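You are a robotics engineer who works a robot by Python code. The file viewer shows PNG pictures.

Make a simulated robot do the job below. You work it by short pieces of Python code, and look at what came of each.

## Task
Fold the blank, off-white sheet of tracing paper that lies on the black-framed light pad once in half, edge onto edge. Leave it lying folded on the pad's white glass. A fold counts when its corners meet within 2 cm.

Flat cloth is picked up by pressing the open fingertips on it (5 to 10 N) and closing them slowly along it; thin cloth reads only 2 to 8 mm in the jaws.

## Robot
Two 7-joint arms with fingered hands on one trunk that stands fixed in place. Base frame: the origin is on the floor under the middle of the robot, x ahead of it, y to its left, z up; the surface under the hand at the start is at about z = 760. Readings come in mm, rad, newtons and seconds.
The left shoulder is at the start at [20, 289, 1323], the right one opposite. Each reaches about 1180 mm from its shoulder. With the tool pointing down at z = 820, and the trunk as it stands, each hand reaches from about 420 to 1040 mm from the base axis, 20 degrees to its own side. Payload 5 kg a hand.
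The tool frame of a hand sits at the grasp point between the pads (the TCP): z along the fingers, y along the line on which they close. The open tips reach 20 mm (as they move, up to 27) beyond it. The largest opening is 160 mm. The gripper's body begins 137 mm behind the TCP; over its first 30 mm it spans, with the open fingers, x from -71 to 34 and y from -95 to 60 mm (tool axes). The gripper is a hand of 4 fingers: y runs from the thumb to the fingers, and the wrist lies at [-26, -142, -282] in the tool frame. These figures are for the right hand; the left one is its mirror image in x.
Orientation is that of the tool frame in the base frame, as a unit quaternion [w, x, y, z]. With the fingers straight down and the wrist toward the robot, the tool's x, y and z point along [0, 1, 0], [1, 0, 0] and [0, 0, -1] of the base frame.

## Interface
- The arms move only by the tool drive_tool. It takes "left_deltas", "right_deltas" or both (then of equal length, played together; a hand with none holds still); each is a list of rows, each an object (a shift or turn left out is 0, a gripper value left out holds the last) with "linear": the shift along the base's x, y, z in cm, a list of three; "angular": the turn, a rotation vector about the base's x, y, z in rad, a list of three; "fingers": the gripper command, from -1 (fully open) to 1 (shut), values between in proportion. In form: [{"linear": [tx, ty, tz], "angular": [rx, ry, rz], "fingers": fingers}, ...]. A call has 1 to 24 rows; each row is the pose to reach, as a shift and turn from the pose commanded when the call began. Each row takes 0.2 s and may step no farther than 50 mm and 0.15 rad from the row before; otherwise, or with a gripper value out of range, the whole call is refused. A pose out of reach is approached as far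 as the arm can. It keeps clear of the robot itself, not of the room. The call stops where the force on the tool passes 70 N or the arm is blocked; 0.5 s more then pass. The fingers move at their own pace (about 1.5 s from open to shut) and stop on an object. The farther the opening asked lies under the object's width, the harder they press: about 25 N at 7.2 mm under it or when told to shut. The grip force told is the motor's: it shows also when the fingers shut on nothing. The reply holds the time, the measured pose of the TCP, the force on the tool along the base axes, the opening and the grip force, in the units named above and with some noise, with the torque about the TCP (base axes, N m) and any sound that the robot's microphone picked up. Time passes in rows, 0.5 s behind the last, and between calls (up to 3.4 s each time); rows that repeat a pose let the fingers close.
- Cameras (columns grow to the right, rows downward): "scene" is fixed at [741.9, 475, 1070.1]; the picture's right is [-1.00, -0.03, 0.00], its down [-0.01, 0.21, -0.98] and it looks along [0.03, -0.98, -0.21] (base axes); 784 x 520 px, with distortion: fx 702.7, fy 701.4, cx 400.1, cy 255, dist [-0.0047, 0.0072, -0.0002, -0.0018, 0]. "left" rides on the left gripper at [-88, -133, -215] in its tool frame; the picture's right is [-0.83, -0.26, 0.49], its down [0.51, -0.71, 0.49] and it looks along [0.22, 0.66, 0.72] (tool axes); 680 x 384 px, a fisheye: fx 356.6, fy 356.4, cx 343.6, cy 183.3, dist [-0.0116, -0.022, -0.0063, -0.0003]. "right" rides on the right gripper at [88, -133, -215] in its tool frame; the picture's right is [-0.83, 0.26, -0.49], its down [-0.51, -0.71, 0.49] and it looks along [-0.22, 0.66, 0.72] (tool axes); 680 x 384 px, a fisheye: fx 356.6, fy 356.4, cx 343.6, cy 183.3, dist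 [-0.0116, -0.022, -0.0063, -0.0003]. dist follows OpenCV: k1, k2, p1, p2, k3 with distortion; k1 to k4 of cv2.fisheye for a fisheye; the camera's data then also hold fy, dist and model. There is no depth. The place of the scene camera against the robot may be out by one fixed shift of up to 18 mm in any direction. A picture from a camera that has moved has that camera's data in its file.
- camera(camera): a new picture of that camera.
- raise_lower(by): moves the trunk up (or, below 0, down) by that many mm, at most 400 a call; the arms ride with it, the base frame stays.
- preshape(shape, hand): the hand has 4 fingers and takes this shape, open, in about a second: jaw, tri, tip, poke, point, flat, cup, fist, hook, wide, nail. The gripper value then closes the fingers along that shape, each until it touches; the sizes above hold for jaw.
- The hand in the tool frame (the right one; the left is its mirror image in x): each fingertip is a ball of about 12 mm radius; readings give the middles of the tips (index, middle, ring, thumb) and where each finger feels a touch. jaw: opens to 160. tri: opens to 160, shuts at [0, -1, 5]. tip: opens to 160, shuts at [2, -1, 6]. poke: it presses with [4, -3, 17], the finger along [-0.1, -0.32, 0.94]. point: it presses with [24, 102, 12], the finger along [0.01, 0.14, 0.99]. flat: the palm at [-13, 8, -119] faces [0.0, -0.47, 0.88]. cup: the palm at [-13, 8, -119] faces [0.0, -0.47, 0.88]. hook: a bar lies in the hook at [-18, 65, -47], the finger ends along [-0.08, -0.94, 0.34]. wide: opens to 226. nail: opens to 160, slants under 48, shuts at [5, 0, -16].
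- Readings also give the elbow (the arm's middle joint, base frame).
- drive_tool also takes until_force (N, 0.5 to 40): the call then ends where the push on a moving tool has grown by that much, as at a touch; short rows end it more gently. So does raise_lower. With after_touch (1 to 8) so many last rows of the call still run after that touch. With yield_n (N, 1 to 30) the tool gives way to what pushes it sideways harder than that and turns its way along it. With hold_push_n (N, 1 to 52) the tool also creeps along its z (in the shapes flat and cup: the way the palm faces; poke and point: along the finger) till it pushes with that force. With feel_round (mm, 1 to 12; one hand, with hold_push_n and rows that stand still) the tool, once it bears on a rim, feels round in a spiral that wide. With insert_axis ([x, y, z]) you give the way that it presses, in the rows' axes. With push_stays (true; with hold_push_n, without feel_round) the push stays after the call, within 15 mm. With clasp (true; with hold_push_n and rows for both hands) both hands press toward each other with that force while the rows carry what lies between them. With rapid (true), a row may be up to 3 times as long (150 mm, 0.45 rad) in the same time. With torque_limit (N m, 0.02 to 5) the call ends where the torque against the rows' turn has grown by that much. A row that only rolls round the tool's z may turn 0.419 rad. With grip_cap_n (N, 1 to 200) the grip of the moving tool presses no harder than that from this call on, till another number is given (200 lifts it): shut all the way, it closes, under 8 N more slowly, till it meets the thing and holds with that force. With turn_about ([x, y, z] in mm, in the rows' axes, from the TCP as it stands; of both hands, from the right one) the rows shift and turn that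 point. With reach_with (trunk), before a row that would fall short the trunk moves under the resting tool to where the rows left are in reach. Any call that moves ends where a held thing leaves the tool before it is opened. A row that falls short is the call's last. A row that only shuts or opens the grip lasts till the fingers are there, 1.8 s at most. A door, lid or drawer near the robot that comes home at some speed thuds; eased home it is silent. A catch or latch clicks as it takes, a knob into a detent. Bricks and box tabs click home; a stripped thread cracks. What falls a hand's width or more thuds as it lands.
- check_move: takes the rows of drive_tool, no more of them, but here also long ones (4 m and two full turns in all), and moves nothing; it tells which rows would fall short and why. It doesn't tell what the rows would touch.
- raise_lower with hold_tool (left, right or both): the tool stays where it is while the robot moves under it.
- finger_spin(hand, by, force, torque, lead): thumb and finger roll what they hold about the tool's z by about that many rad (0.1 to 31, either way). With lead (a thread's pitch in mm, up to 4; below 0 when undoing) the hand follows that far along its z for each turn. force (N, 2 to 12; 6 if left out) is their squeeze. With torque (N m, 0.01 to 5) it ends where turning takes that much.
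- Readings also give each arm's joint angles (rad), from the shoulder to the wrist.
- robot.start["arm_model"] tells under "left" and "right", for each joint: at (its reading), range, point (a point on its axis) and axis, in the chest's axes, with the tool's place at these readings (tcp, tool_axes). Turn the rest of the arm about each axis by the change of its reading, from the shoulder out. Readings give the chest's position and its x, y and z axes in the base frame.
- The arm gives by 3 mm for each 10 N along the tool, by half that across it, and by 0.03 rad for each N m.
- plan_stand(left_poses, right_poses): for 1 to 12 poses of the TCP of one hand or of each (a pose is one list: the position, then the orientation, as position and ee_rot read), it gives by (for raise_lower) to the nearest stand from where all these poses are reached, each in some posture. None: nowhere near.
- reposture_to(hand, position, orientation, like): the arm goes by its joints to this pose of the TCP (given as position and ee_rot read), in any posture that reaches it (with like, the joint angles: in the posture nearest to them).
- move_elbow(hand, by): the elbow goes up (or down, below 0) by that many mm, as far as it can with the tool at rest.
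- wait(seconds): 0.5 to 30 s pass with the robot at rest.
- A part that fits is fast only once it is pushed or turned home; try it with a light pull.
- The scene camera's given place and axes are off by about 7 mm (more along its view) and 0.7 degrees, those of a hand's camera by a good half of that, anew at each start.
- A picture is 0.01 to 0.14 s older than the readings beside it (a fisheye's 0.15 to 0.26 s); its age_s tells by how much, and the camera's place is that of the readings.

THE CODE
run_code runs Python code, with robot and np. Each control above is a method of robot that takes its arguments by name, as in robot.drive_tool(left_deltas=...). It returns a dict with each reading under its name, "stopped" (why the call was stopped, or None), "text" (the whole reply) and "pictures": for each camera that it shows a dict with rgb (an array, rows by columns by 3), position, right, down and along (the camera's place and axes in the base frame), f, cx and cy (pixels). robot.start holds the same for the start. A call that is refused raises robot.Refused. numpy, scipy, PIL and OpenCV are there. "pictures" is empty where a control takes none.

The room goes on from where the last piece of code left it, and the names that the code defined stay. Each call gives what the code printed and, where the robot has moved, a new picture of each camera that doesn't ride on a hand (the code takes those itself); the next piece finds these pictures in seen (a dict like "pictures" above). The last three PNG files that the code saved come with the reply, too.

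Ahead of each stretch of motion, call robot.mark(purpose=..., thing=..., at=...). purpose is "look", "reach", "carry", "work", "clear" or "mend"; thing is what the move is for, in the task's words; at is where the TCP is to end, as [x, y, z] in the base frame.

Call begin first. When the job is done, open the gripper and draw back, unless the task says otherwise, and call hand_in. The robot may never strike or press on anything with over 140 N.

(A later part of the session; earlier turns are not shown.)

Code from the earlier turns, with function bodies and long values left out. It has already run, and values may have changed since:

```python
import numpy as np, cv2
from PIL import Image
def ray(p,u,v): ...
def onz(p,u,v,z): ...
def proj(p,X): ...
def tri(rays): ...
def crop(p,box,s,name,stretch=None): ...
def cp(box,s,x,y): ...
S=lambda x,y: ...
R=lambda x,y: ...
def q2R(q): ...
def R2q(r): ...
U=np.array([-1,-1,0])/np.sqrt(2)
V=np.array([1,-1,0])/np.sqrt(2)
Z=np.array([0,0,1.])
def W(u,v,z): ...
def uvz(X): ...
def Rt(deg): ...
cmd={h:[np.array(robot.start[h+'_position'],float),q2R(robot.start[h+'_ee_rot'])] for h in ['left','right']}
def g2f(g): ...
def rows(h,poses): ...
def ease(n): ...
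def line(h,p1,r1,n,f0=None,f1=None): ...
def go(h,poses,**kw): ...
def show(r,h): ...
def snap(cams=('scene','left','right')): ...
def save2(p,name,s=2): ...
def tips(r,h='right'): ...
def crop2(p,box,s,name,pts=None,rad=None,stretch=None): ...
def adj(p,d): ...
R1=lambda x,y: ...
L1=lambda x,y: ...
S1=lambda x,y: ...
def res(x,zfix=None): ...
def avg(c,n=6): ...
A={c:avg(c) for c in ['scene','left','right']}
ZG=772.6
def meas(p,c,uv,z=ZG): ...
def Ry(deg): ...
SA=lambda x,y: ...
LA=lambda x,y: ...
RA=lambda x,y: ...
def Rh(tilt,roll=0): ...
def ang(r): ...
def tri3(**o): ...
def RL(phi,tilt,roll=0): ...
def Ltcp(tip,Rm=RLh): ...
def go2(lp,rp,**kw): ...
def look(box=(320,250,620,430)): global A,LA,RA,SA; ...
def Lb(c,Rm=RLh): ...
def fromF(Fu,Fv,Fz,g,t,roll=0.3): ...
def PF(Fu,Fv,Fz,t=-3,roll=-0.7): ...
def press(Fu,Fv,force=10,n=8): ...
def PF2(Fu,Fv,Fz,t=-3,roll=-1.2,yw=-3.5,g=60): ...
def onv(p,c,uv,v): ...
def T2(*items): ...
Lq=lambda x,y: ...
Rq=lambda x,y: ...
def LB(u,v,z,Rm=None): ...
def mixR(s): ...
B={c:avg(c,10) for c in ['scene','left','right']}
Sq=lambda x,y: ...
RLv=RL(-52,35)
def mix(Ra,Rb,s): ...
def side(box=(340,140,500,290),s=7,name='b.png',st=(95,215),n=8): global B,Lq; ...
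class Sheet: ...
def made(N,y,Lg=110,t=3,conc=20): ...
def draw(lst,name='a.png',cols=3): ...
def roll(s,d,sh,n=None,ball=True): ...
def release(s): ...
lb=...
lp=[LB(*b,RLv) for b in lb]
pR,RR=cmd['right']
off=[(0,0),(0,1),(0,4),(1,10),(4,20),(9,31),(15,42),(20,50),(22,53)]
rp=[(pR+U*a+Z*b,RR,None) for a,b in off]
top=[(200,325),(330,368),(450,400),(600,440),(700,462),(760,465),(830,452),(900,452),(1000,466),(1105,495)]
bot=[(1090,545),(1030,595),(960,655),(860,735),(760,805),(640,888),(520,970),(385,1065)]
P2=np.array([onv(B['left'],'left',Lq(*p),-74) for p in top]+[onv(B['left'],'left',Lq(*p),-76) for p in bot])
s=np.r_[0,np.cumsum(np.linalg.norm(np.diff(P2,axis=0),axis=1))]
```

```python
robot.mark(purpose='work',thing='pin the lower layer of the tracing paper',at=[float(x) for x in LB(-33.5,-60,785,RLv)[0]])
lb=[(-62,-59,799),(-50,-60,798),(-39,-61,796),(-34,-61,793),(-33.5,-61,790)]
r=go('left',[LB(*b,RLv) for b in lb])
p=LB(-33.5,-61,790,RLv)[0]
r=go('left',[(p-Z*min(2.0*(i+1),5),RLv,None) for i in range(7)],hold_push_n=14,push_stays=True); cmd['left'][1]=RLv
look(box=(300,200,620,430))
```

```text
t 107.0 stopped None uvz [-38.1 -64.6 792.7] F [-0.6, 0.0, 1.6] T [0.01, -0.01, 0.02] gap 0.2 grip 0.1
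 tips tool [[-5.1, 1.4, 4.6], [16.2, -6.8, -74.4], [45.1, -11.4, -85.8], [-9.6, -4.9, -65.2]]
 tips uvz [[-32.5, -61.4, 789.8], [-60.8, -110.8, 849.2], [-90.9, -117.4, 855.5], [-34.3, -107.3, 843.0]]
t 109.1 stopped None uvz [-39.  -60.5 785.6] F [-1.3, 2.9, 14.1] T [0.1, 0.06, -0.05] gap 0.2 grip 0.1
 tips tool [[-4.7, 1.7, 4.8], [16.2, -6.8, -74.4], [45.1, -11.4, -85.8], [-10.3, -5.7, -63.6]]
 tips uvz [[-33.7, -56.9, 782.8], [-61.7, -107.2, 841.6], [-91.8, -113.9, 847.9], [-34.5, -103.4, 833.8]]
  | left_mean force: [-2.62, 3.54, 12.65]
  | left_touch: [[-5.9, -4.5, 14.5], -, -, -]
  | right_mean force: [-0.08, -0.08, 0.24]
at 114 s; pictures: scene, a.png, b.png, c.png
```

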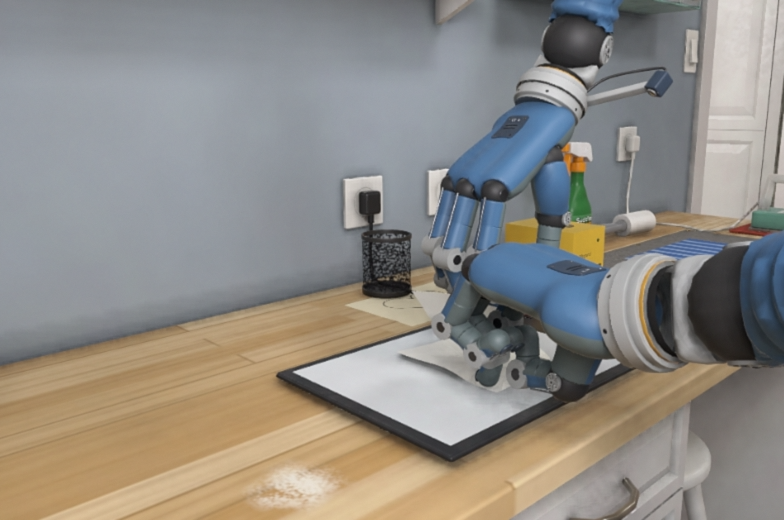

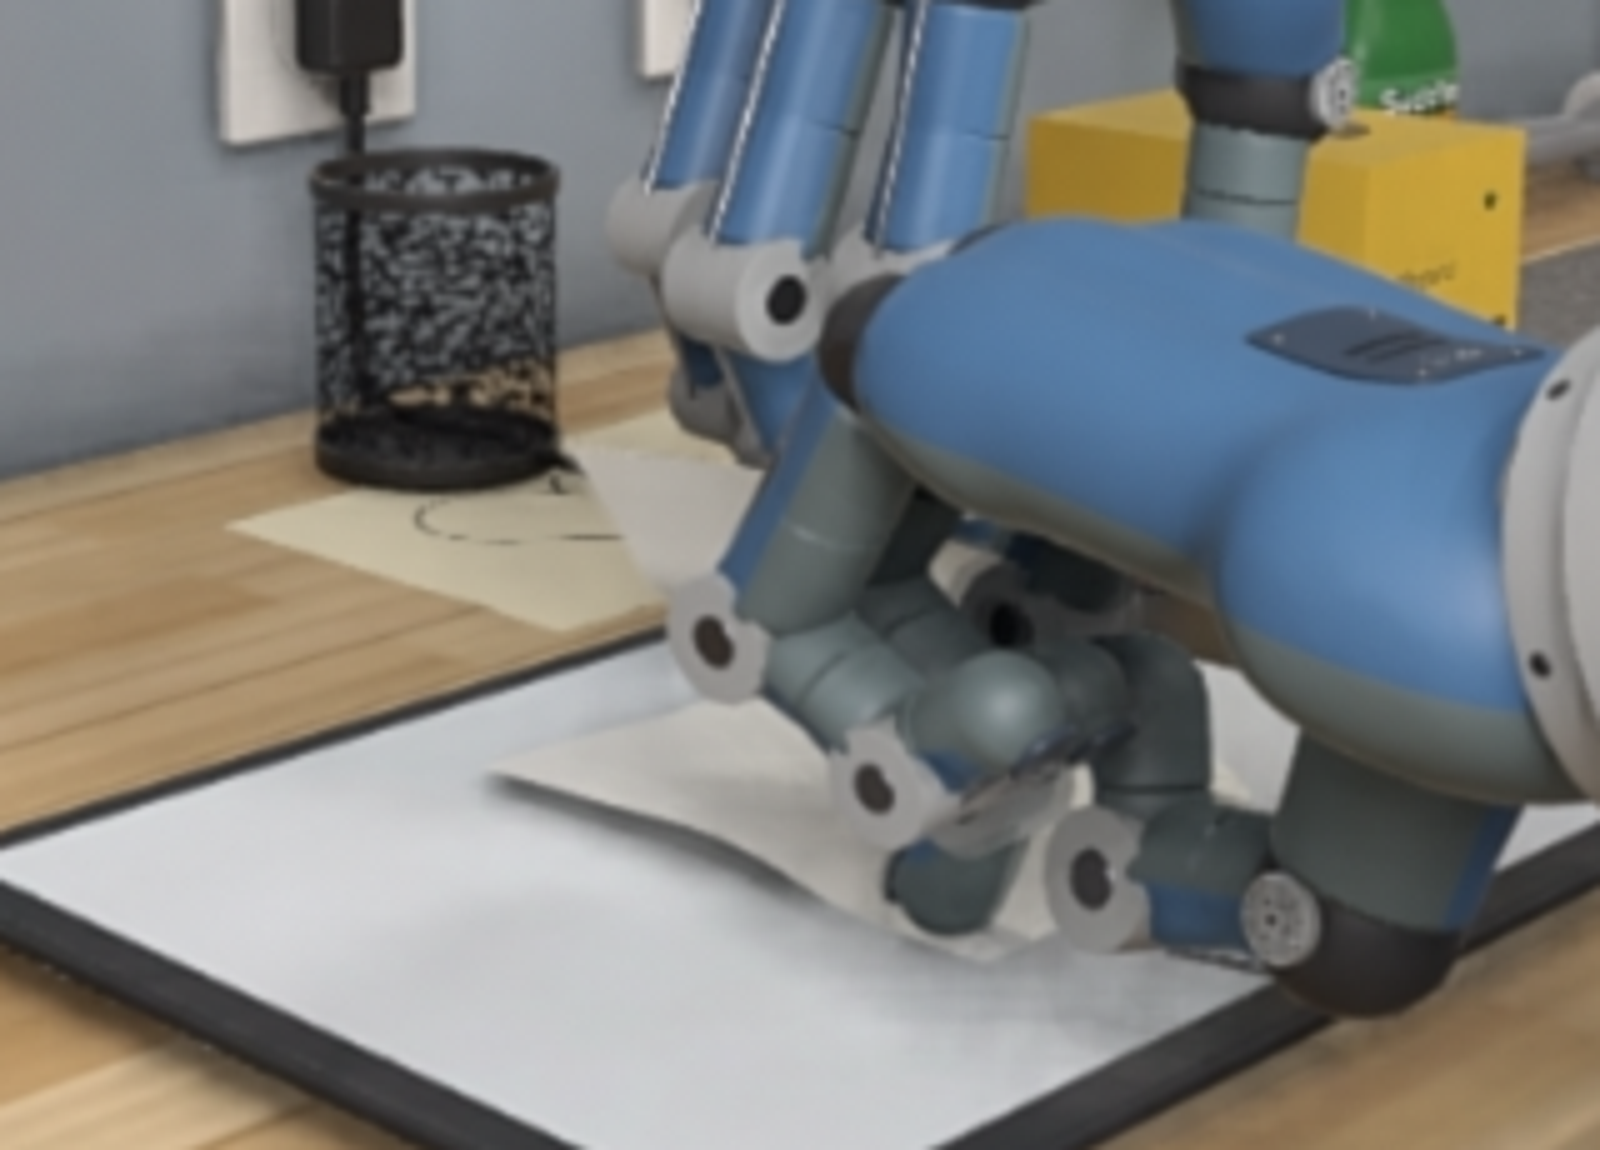

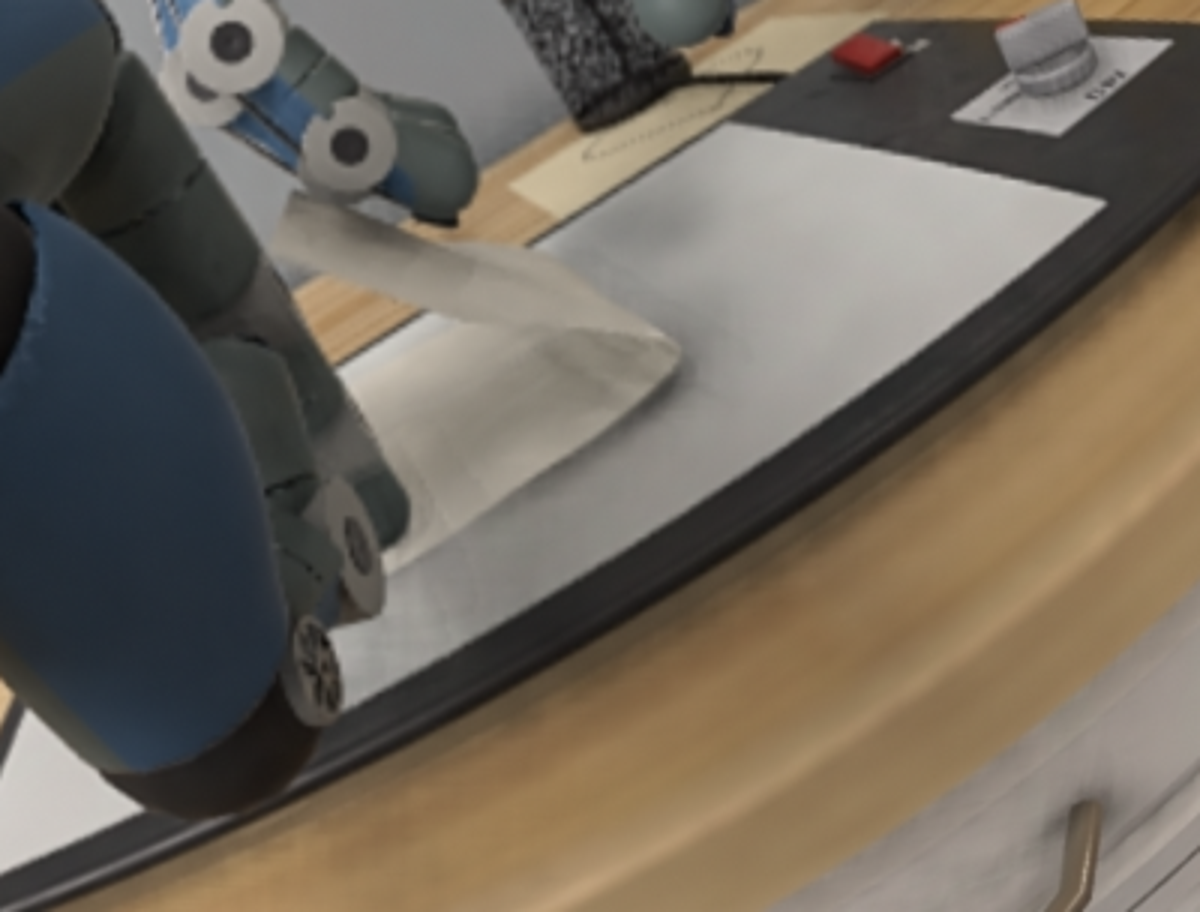

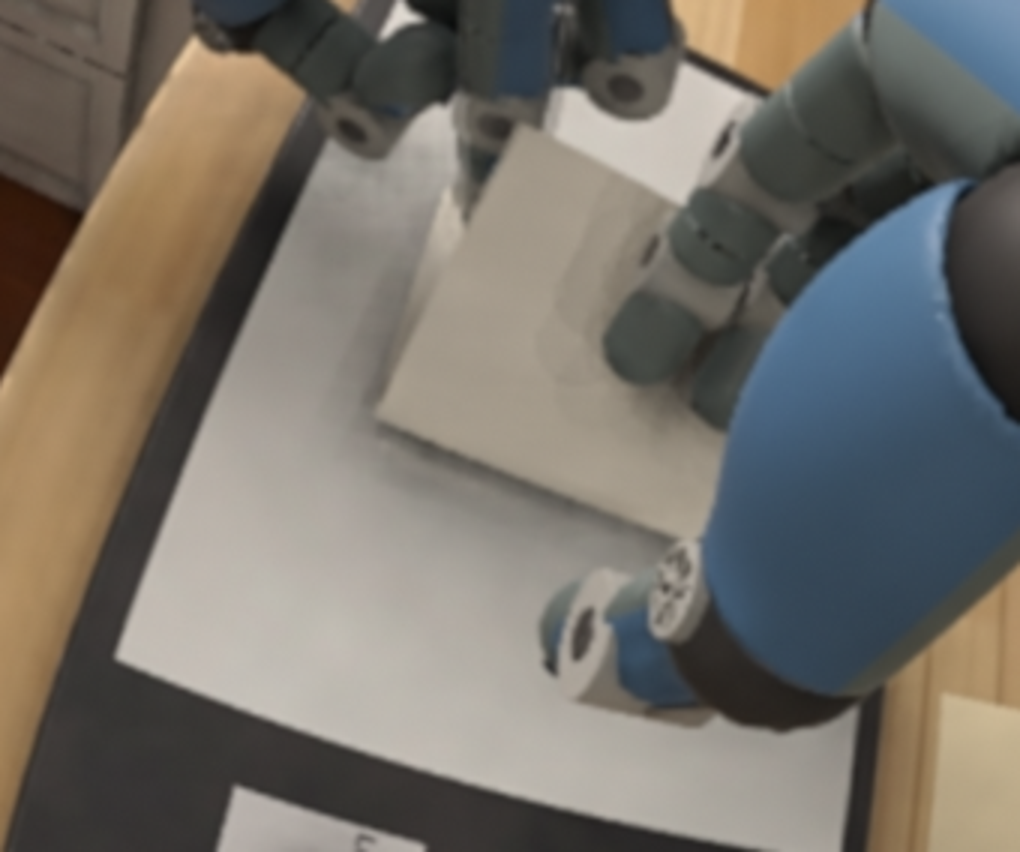

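```python
print('glass +u-v corner',uvz(meas(A['right'],'right',RA(116,658))),uvz(meas(A['left'],'left',LA(1105,203))))
print('glass +u+v corner',uvz(meas(A['left'],'left',LA(727,123))))
s0=robot.start['pictures']['scene']; s1=avg('scene',4)
box=(260,330,520,480)
a=Image.fromarray(s0['rgb']).crop(box).resize((1040,600),Image.BICUBIC); b=Image.fromarray(s1['rgb']).crop(box).resize((1040,600),Image.BICUBIC)
im=Image.new('RGB',(1040,1200)); im.paste(a,(0,0)); im.paste(b,(0,600)); im.save('a.png')
g0=s0['rgb'].astype(float).mean(2); g1=s1['rgb'].astype(float).mean(2)
Image.fromarray(np.stack([g0,g1,g1],2).astype(np.uint8)).crop((240,180,700,500)).resize((1380,960),Image.BICUBIC).save('b.png')
print(uvz(A['left']['position']),uvz(avg('left',1)['position']))
```

```text
glass +u-v corner [ 146.3 -118.3  772.6] [ 151.3 -114.3  772.6]
glass +u+v corner [158.  136.8 772.6]
[  16.1 -300.   881.3] [  17.  -301.4  880.1]
at 120 s; pictures: a.png, b.png
```

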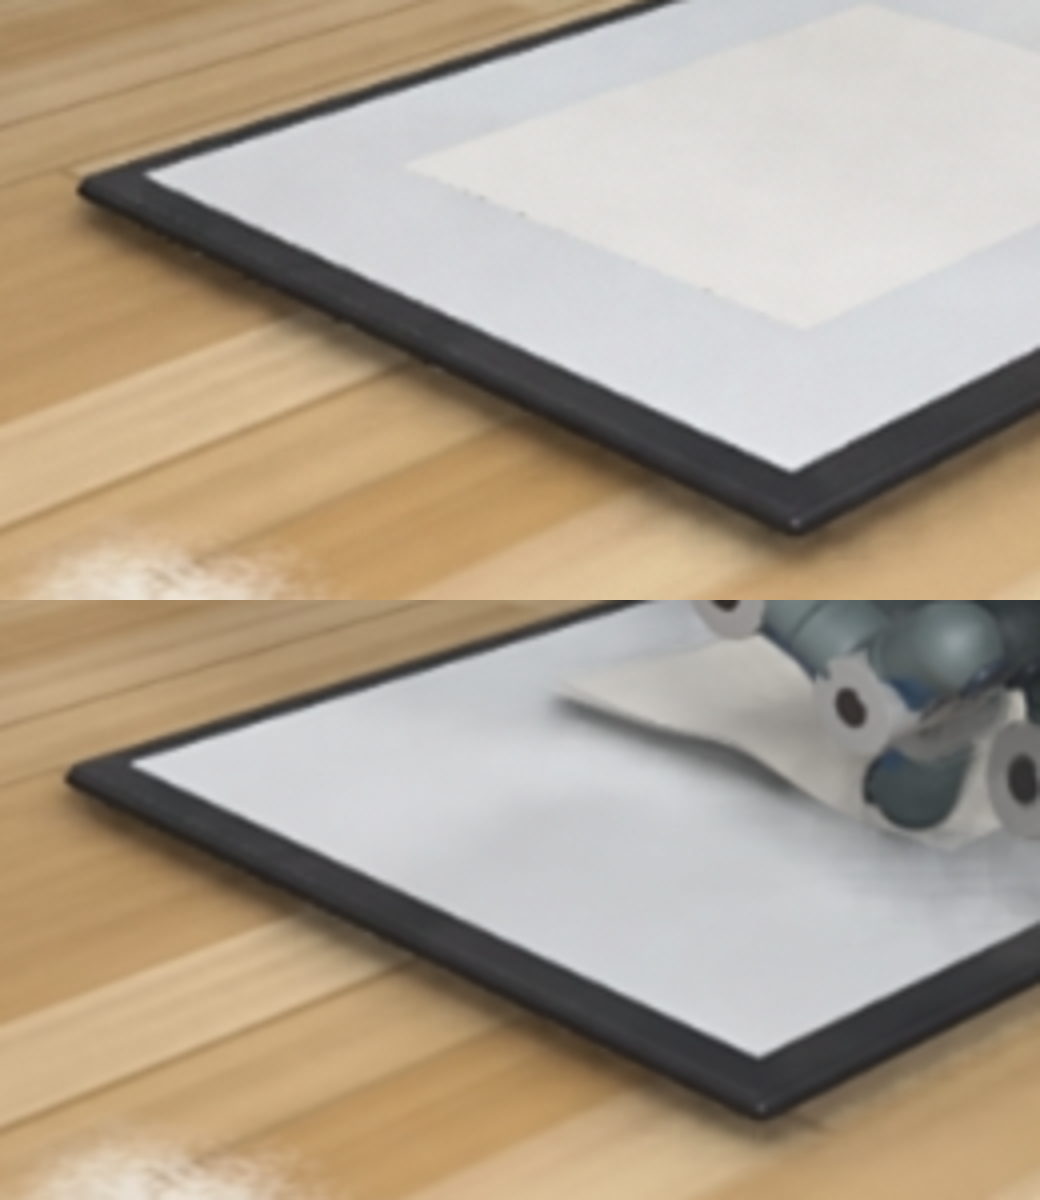

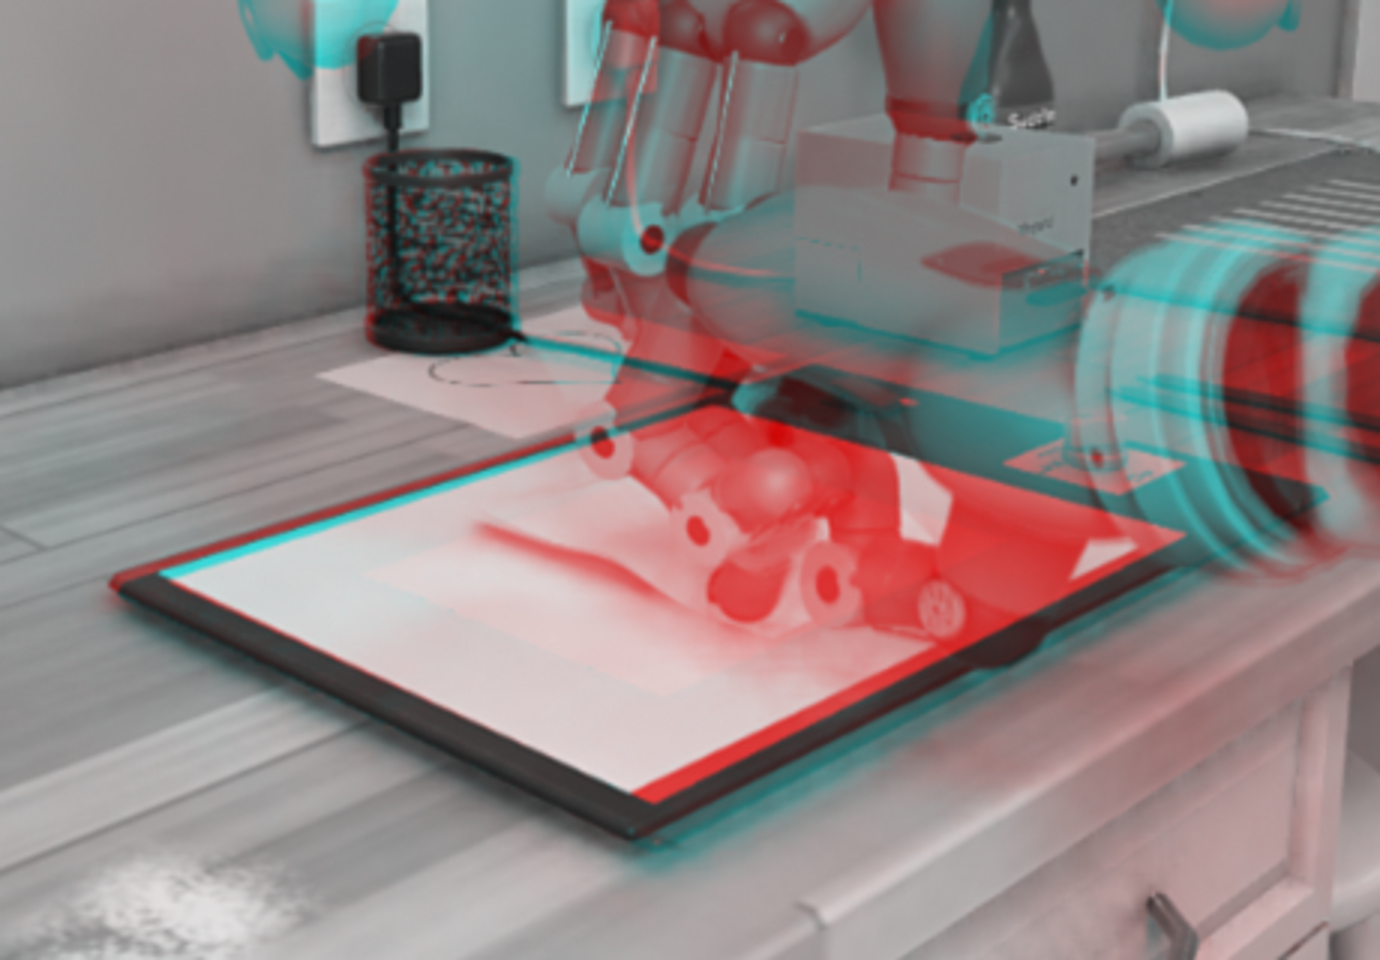

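```python
r=robot.wait(seconds=0.5); show(r,'left'); print(r['text'])
w=(q2R(r['left_ee_rot'])*RLv.inv()).as_rotvec()*57.3; print(w@U,w@V,w[2])
```

```text
t 124.5 stopped None uvz [-40.7 -59.1 784.9] F [2.1, -0.6, 15.1] T [0.47, -0.02, 0.14] gap 0.2 grip 0.0
 tips tool [[-4.7, 1.7, 4.8], [16.2, -6.8, -74.4], [45.1, -11.4, -85.8], [-10.0, -5.3, -65.0]]
 tips uvz [[-35.5, -55.5, 782.0], [-63.2, -105.9, 841.0], [-93.2, -112.6, 847.4], [-36.4, -102.5, 834.4]]
  | left_mean force: [0.79, 1.47, 14.92]
  | left_touch: [[-4.8, -4.9, 13.8], -, -, -]
  | right_mean force: [0.12, -0.13, 0.22]
t: 124.5
left_position: [677.5, -206.4, 784.9]
left_ee_rot: [0.293, 0.9, 0.309, 0.098]
left_wrist_force: [2.1, -0.6, 15.1]
left_mean force: [0.79, 1.47, 14.92]
left_still pressing with: 14
left_ft_torque: [0.47, -0.02, 0.14]
left_finger_gap: 0.2
left_gripper_force: 0.0
left_shape: poke
left_fingertips: [[-4.7, 1.7, 4.8], [16.2, -6.8, -74.4], [45.1, -11.4, -85.8], [-10.0, -5.3, -65.0]]
left_touch: [[-4.8, -4.9, 13.8], -, -, -]
left_joint angles: [1.082, 0.318, 1.319, 1.538, -0.637, 0.457, -1.279]
left_elbow: [400.9, 395.0, 1110.3]
right_position: [635.8, -320.9, 845.5]
right_ee_rot: [-0.02, 0.442, 0.896, -0.018]
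right_wrist_force: [-0.9, 0.6, 0.7]
right_mean force: [0.12, -0.13, 0.22]
right_ft_torque: [-0.05, -0.05, 0.0]
right_finger_gap: 59.5
right_gripper_force: 0.0
right_shape: jaw
right_fingertips: [[11.3, 42.2, 5.5], [-19.7, 42.6, 6.2], [-48.0, 42.9, 0.8], [-0.7, -43.2, 4.3]]
right_joint angles: [2.157, 0.157, -0.188, 1.92, -1.241, 0.564, 0.433]
right_elbow: [403.7, -365.1, 1542.7]
trunk travel left (down, up): [-325.0, 365.0]
chest position: [34.6, -1.6, 1325.4]
chest axes: [[0.9997, 0.0, -0.0258], [0.0001, 1.0, 0.0012], [0.0258, -0.0012, 0.9997]]
0.9338266710797685 -0.3858504176760522 -0.18649122458016934
at 125 s; pictures: scene
```

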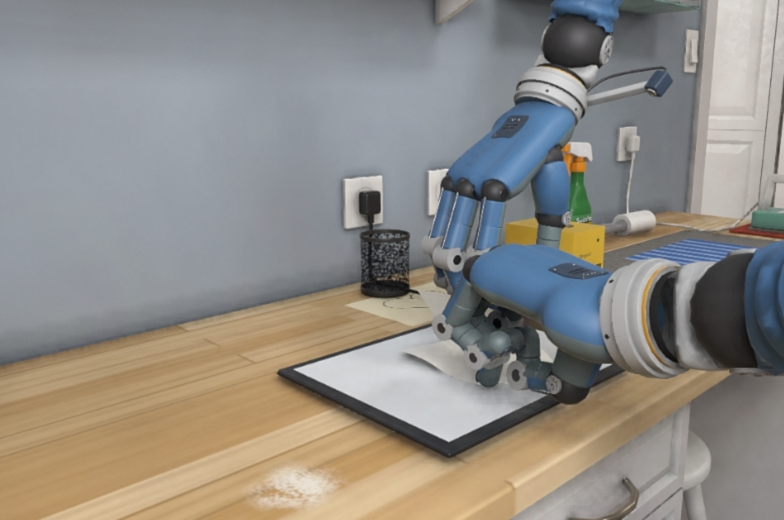

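```python
robot.mark(purpose='mend',thing='ease the push so that the light pad stops creeping',at=[677.5,-206.4,788])
r=robot.drive_tool(left_deltas=[{'linear':[0,0,0.35]}]*3); show(r,'left')
cmd['left']=[np.array(r['left_position'],float),RLv]
def padcheck(name='a.png',n=2):
    s1=avg('scene',n); g1=s1['rgb'].astype(float).mean(2)
    Image.fromarray(np.stack([g0,g1,g1],2).astype(np.uint8)).crop((240,180,700,500)).resize((1380,960),Image.BICUBIC).save(name); return s1
s1=padcheck()
```

```text
t 126.2 stopped None uvz [-40.3 -59.7 785.2] F [3.6, -2.6, 11.8] T [-0.11, -0.02, 0.01] gap 0.2 grip 0.0
 tips tool [[-4.7, 1.7, 4.8], [16.2, -6.8, -74.4], [45.1, -11.4, -85.8], [-10.0, -5.3, -65.0]]
 tips uvz [[-35.1, -56.1, 782.3], [-62.7, -106.1, 841.6], [-92.7, -112.9, 848.1], [-35.8, -102.7, 835.0]]
  | left_mean force: [2.09, -1.01, 12.27]
  | left_touch: [[-4.8, -4.4, 14.2], -, -, -]
  | right_mean force: [0.11, -0.09, -0.05]
at 126 s; pictures: scene, a.png
```

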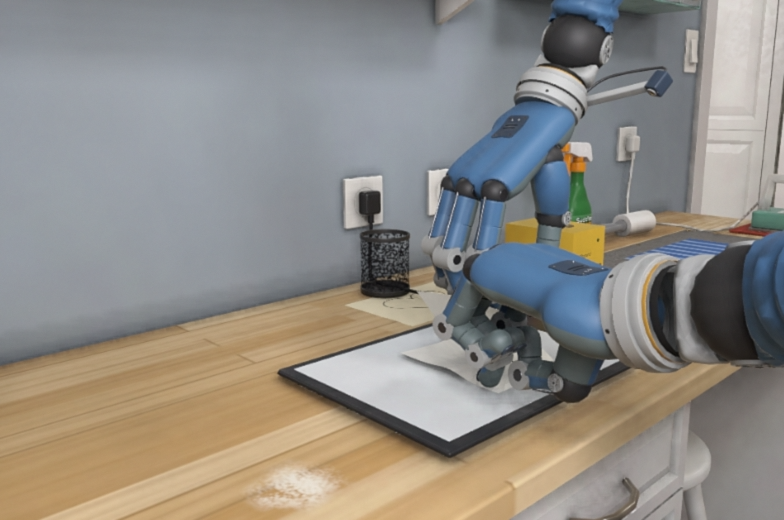

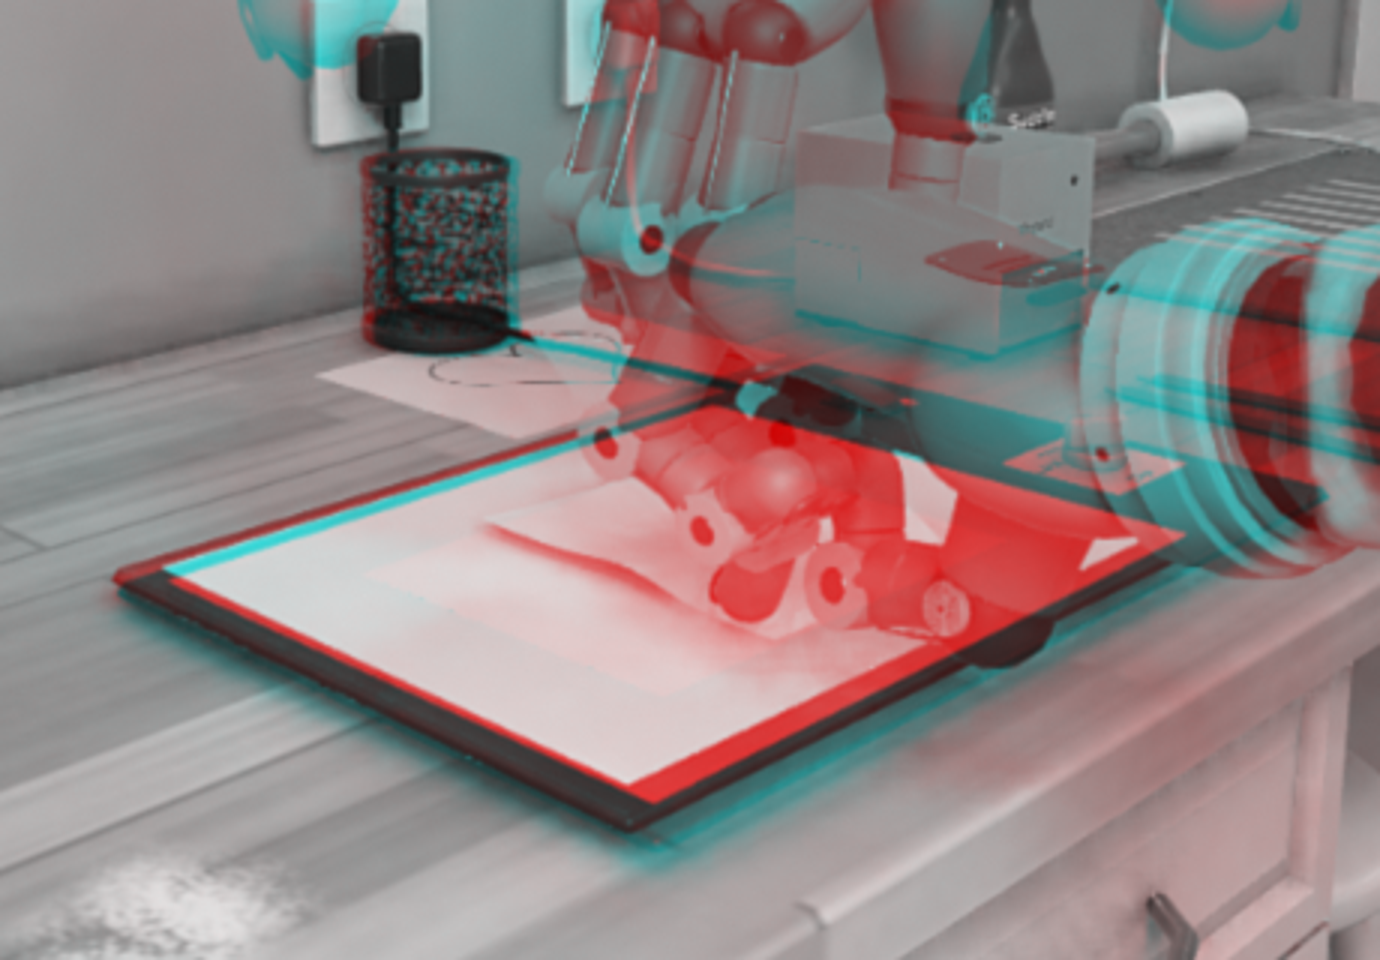

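```python
r=robot.drive_tool(left_deltas=[{'linear':[0,0,0.25]}]*3); show(r,'left')
cmd['left']=[np.array(r['left_position'],float),RLv]
look(box=(260,250,580,470))
def padpos(p):
    return p
```

```text
t 126.8 stopped None uvz [-41.3 -60.1 786.3] F [3.0, -2.1, 6.7] T [-0.1, -0.07, 0.01] gap 0.2 grip 0.0
 tips tool [[-4.7, 1.7, 4.8], [16.2, -6.8, -74.4], [45.1, -11.4, -85.8], [-10.0, -5.3, -65.0]]
 tips uvz [[-36.1, -56.5, 783.4], [-63.5, -106.5, 842.8], [-93.5, -113.3, 849.4], [-36.7, -103.1, 836.1]]
  | left_mean force: [2.91, -2.07, 8.0]
  | left_touch: [[-4.8, -4.5, 13.9], -, -, -]
  | right_mean force: [0.23, 0.23, -0.08]
at 127 s; pictures: scene, a.png, b.png, c.png
```

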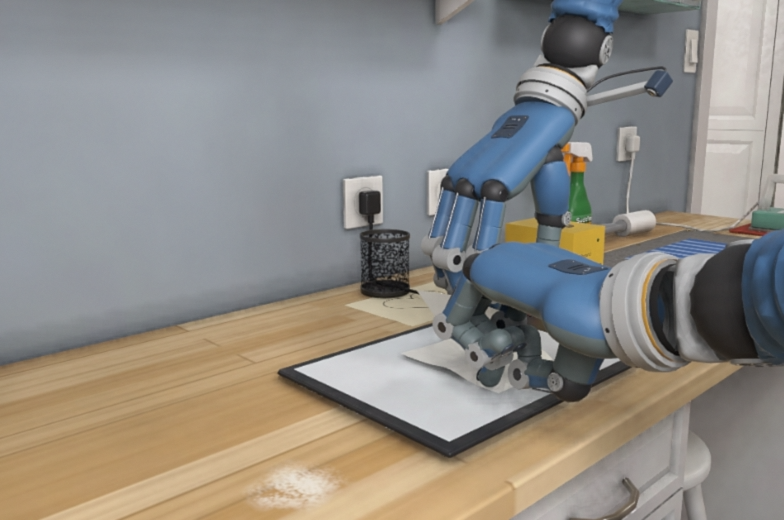

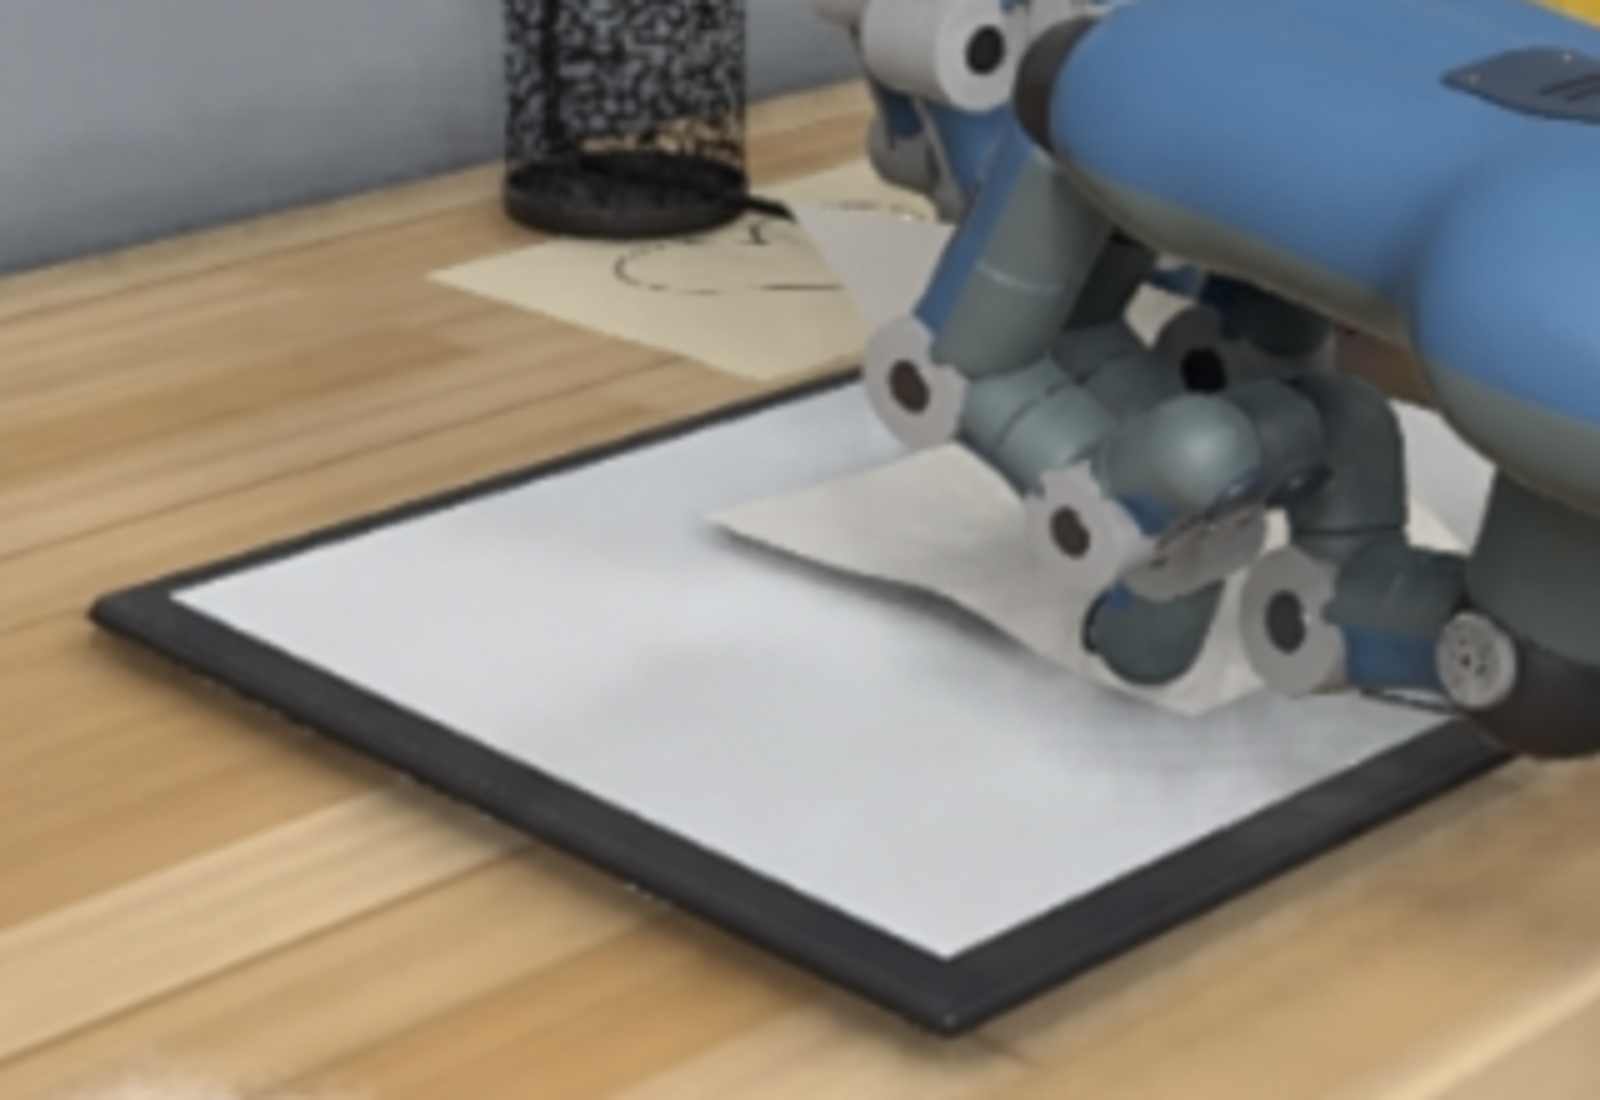

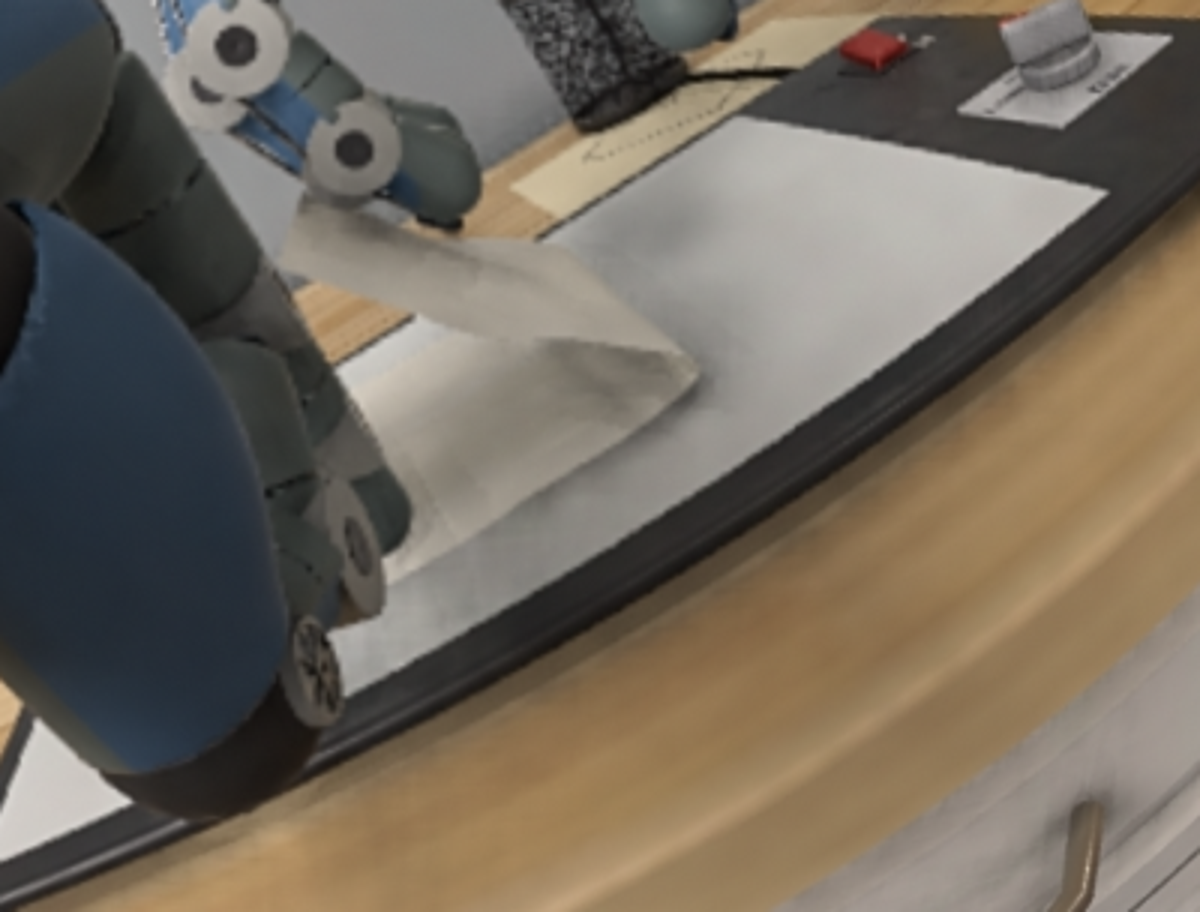

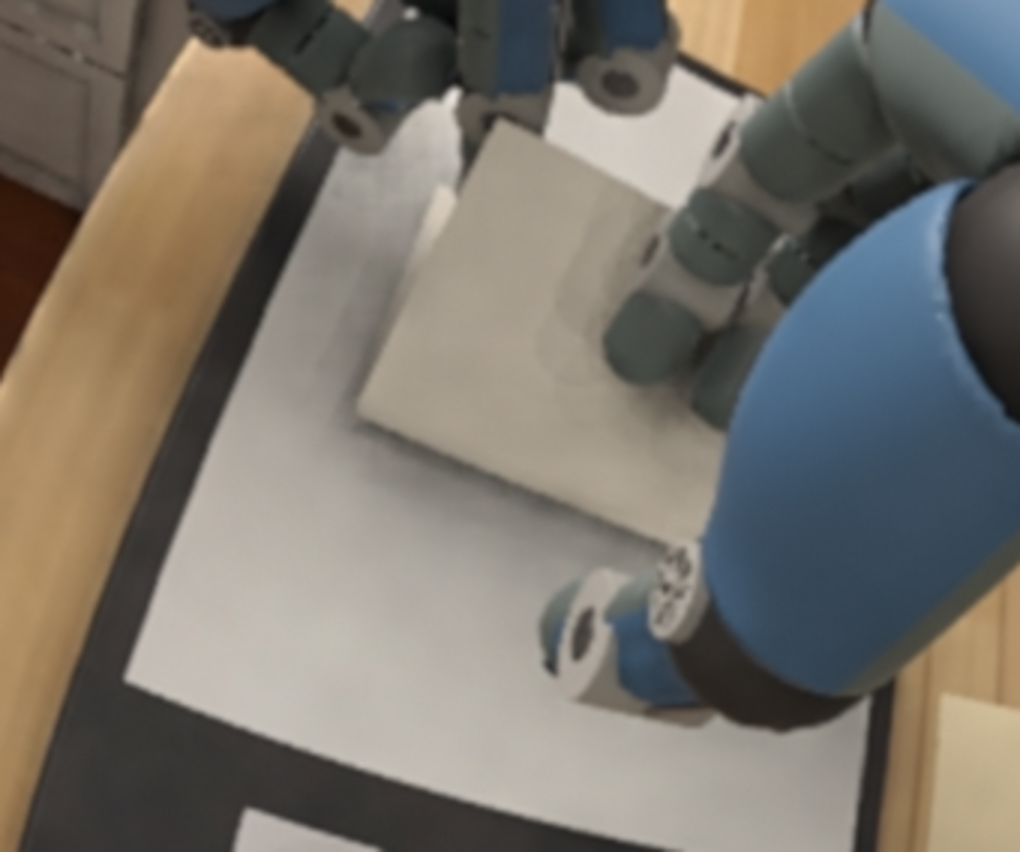

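```python
print('glass +u-v corner',uvz(meas(A['right'],'right',RA(124,680))),uvz(meas(A['left'],'left',LA(1108,192))))
print('glass -u corners',uvz(meas(A['scene'],'scene',SA(947,958))),uvz(meas(A['scene'],'scene',SA(170,597))))
print('top near corner',tri3(left=(280,265),right=(500,118)))
print('top far corner',tri3(left=(303,195),scene=(787,207)))
print('bottom near corner',tri3(right=(441,184),scene=(1190,715)))
print('apex near',tri3(left=(699,372),right=(358,410)))
print('bottom far corner',[uvz(meas(A['scene'],'scene',SA(703,520),z)) for z in (ZG+2,ZG+6)])
for p in [(358,410),(480,470),(600,520),(665,548)]:
    print([uvz(meas(A['right'],'right',RA(*p),z)).round(0).tolist() for z in (ZG+4,ZG+9)])
```

```text
glass +u-v corner [ 152.3 -114.3  772.6] [ 153.1 -116.4  772.6]
glass -u corners [-155.6 -108.7  772.6] [-152.4  128.1  772.6]
top near corner (array([-12. , -73.5, 850.8]), [0.3, 0.3])
top far corner (array([ -9.7,  75.3, 845.7]), [0.1, 0.1])
bottom near corner (array([-42.4, -73.7, 772.6]), [0.5, 0.5])
apex near (array([ 53.4, -76.3, 778.2]), [1.3, 1.3])
bottom far corner [array([-37.6,  75.5, 774.6]), array([-45. ,  67.8, 778.6])]
[[51.0, -76.0, 777.0], [54.0, -76.0, 782.0]]
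[[55.0, -34.0, 777.0], [57.0, -35.0, 782.0]]
[[57.0, 8.0, 777.0], [59.0, 6.0, 782.0]]
[[59.0, 32.0, 777.0], [61.0, 29.0, 782.0]]
at 127 s; pictures: none, as the robot has not moved
```

```python
YW=-2.0
robot.mark(purpose='work',thing='roll the fold of the tracing paper to set it',at=[float(x) for x in PF2(38,-3,788,t=-3,roll=-1,yw=YW)[0]])
path=[(25,-2.5,834,-6.5),(22,-2.7,827,-5.3),(18,-3,819,-4.2),(15,-3,811,-3.2),(12.5,-3,804,-2.5),(11,-3,798,YW),(10.5,-3,794,YW),(10.5,-3,792,YW)]
ps=[PF2(u,v,z,t=-3,roll=-1,yw=y)[:2]+(None,) for u,v,z,y in path]
r=go('right',ps); ang(r); show(r,'left'); look(box=(260,250,580,470))
```

```text
t 129.0 stopped None uvz [ 53.3  -4.7 797.4] F [0.2, 0.0, -1.1] T [-0.01, 0.02, 0.0] gap 59.5 grip 0.0
 tips tool [[11.3, 42.2, 5.5], [-19.7, 42.6, 6.2], [-48.0, 42.9, 0.8], [-0.7, -43.2, 4.3]]
 tips uvz [[11.0, -14.4, 790.0], [11.9, 16.6, 788.8], [12.5, 45.0, 793.8], [96.7, -5.7, 795.2]]
  | left_touch: [[-4.9, -5.5, 13.8], -, -, -]
tilt -2.83 roll -0.78 | torque V -0.021 U -0.007 | force U -0.1 V 0.1 Z -1.1
t 129.0 stopped None uvz [-41.3 -59.8 786.3] F [2.9, -3.1, 8.5] T [-0.09, -0.02, 0.01] gap 0.2 grip 0.1
 tips tool [[-5.2, 0.8, 5.2], [16.2, -6.8, -74.4], [45.1, -11.4, -85.8], [-9.9, -6.1, -64.6]]
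 tips uvz [[-35.7, -56.8, 782.5], [-63.5, -106.2, 842.8], [-93.5, -113.0, 849.4], [-36.8, -103.2, 835.3]]
  | left_touch: [[-4.9, -5.5, 13.8], -, -, -]
at 129 s; pictures: scene, a.png, b.png, c.png
```

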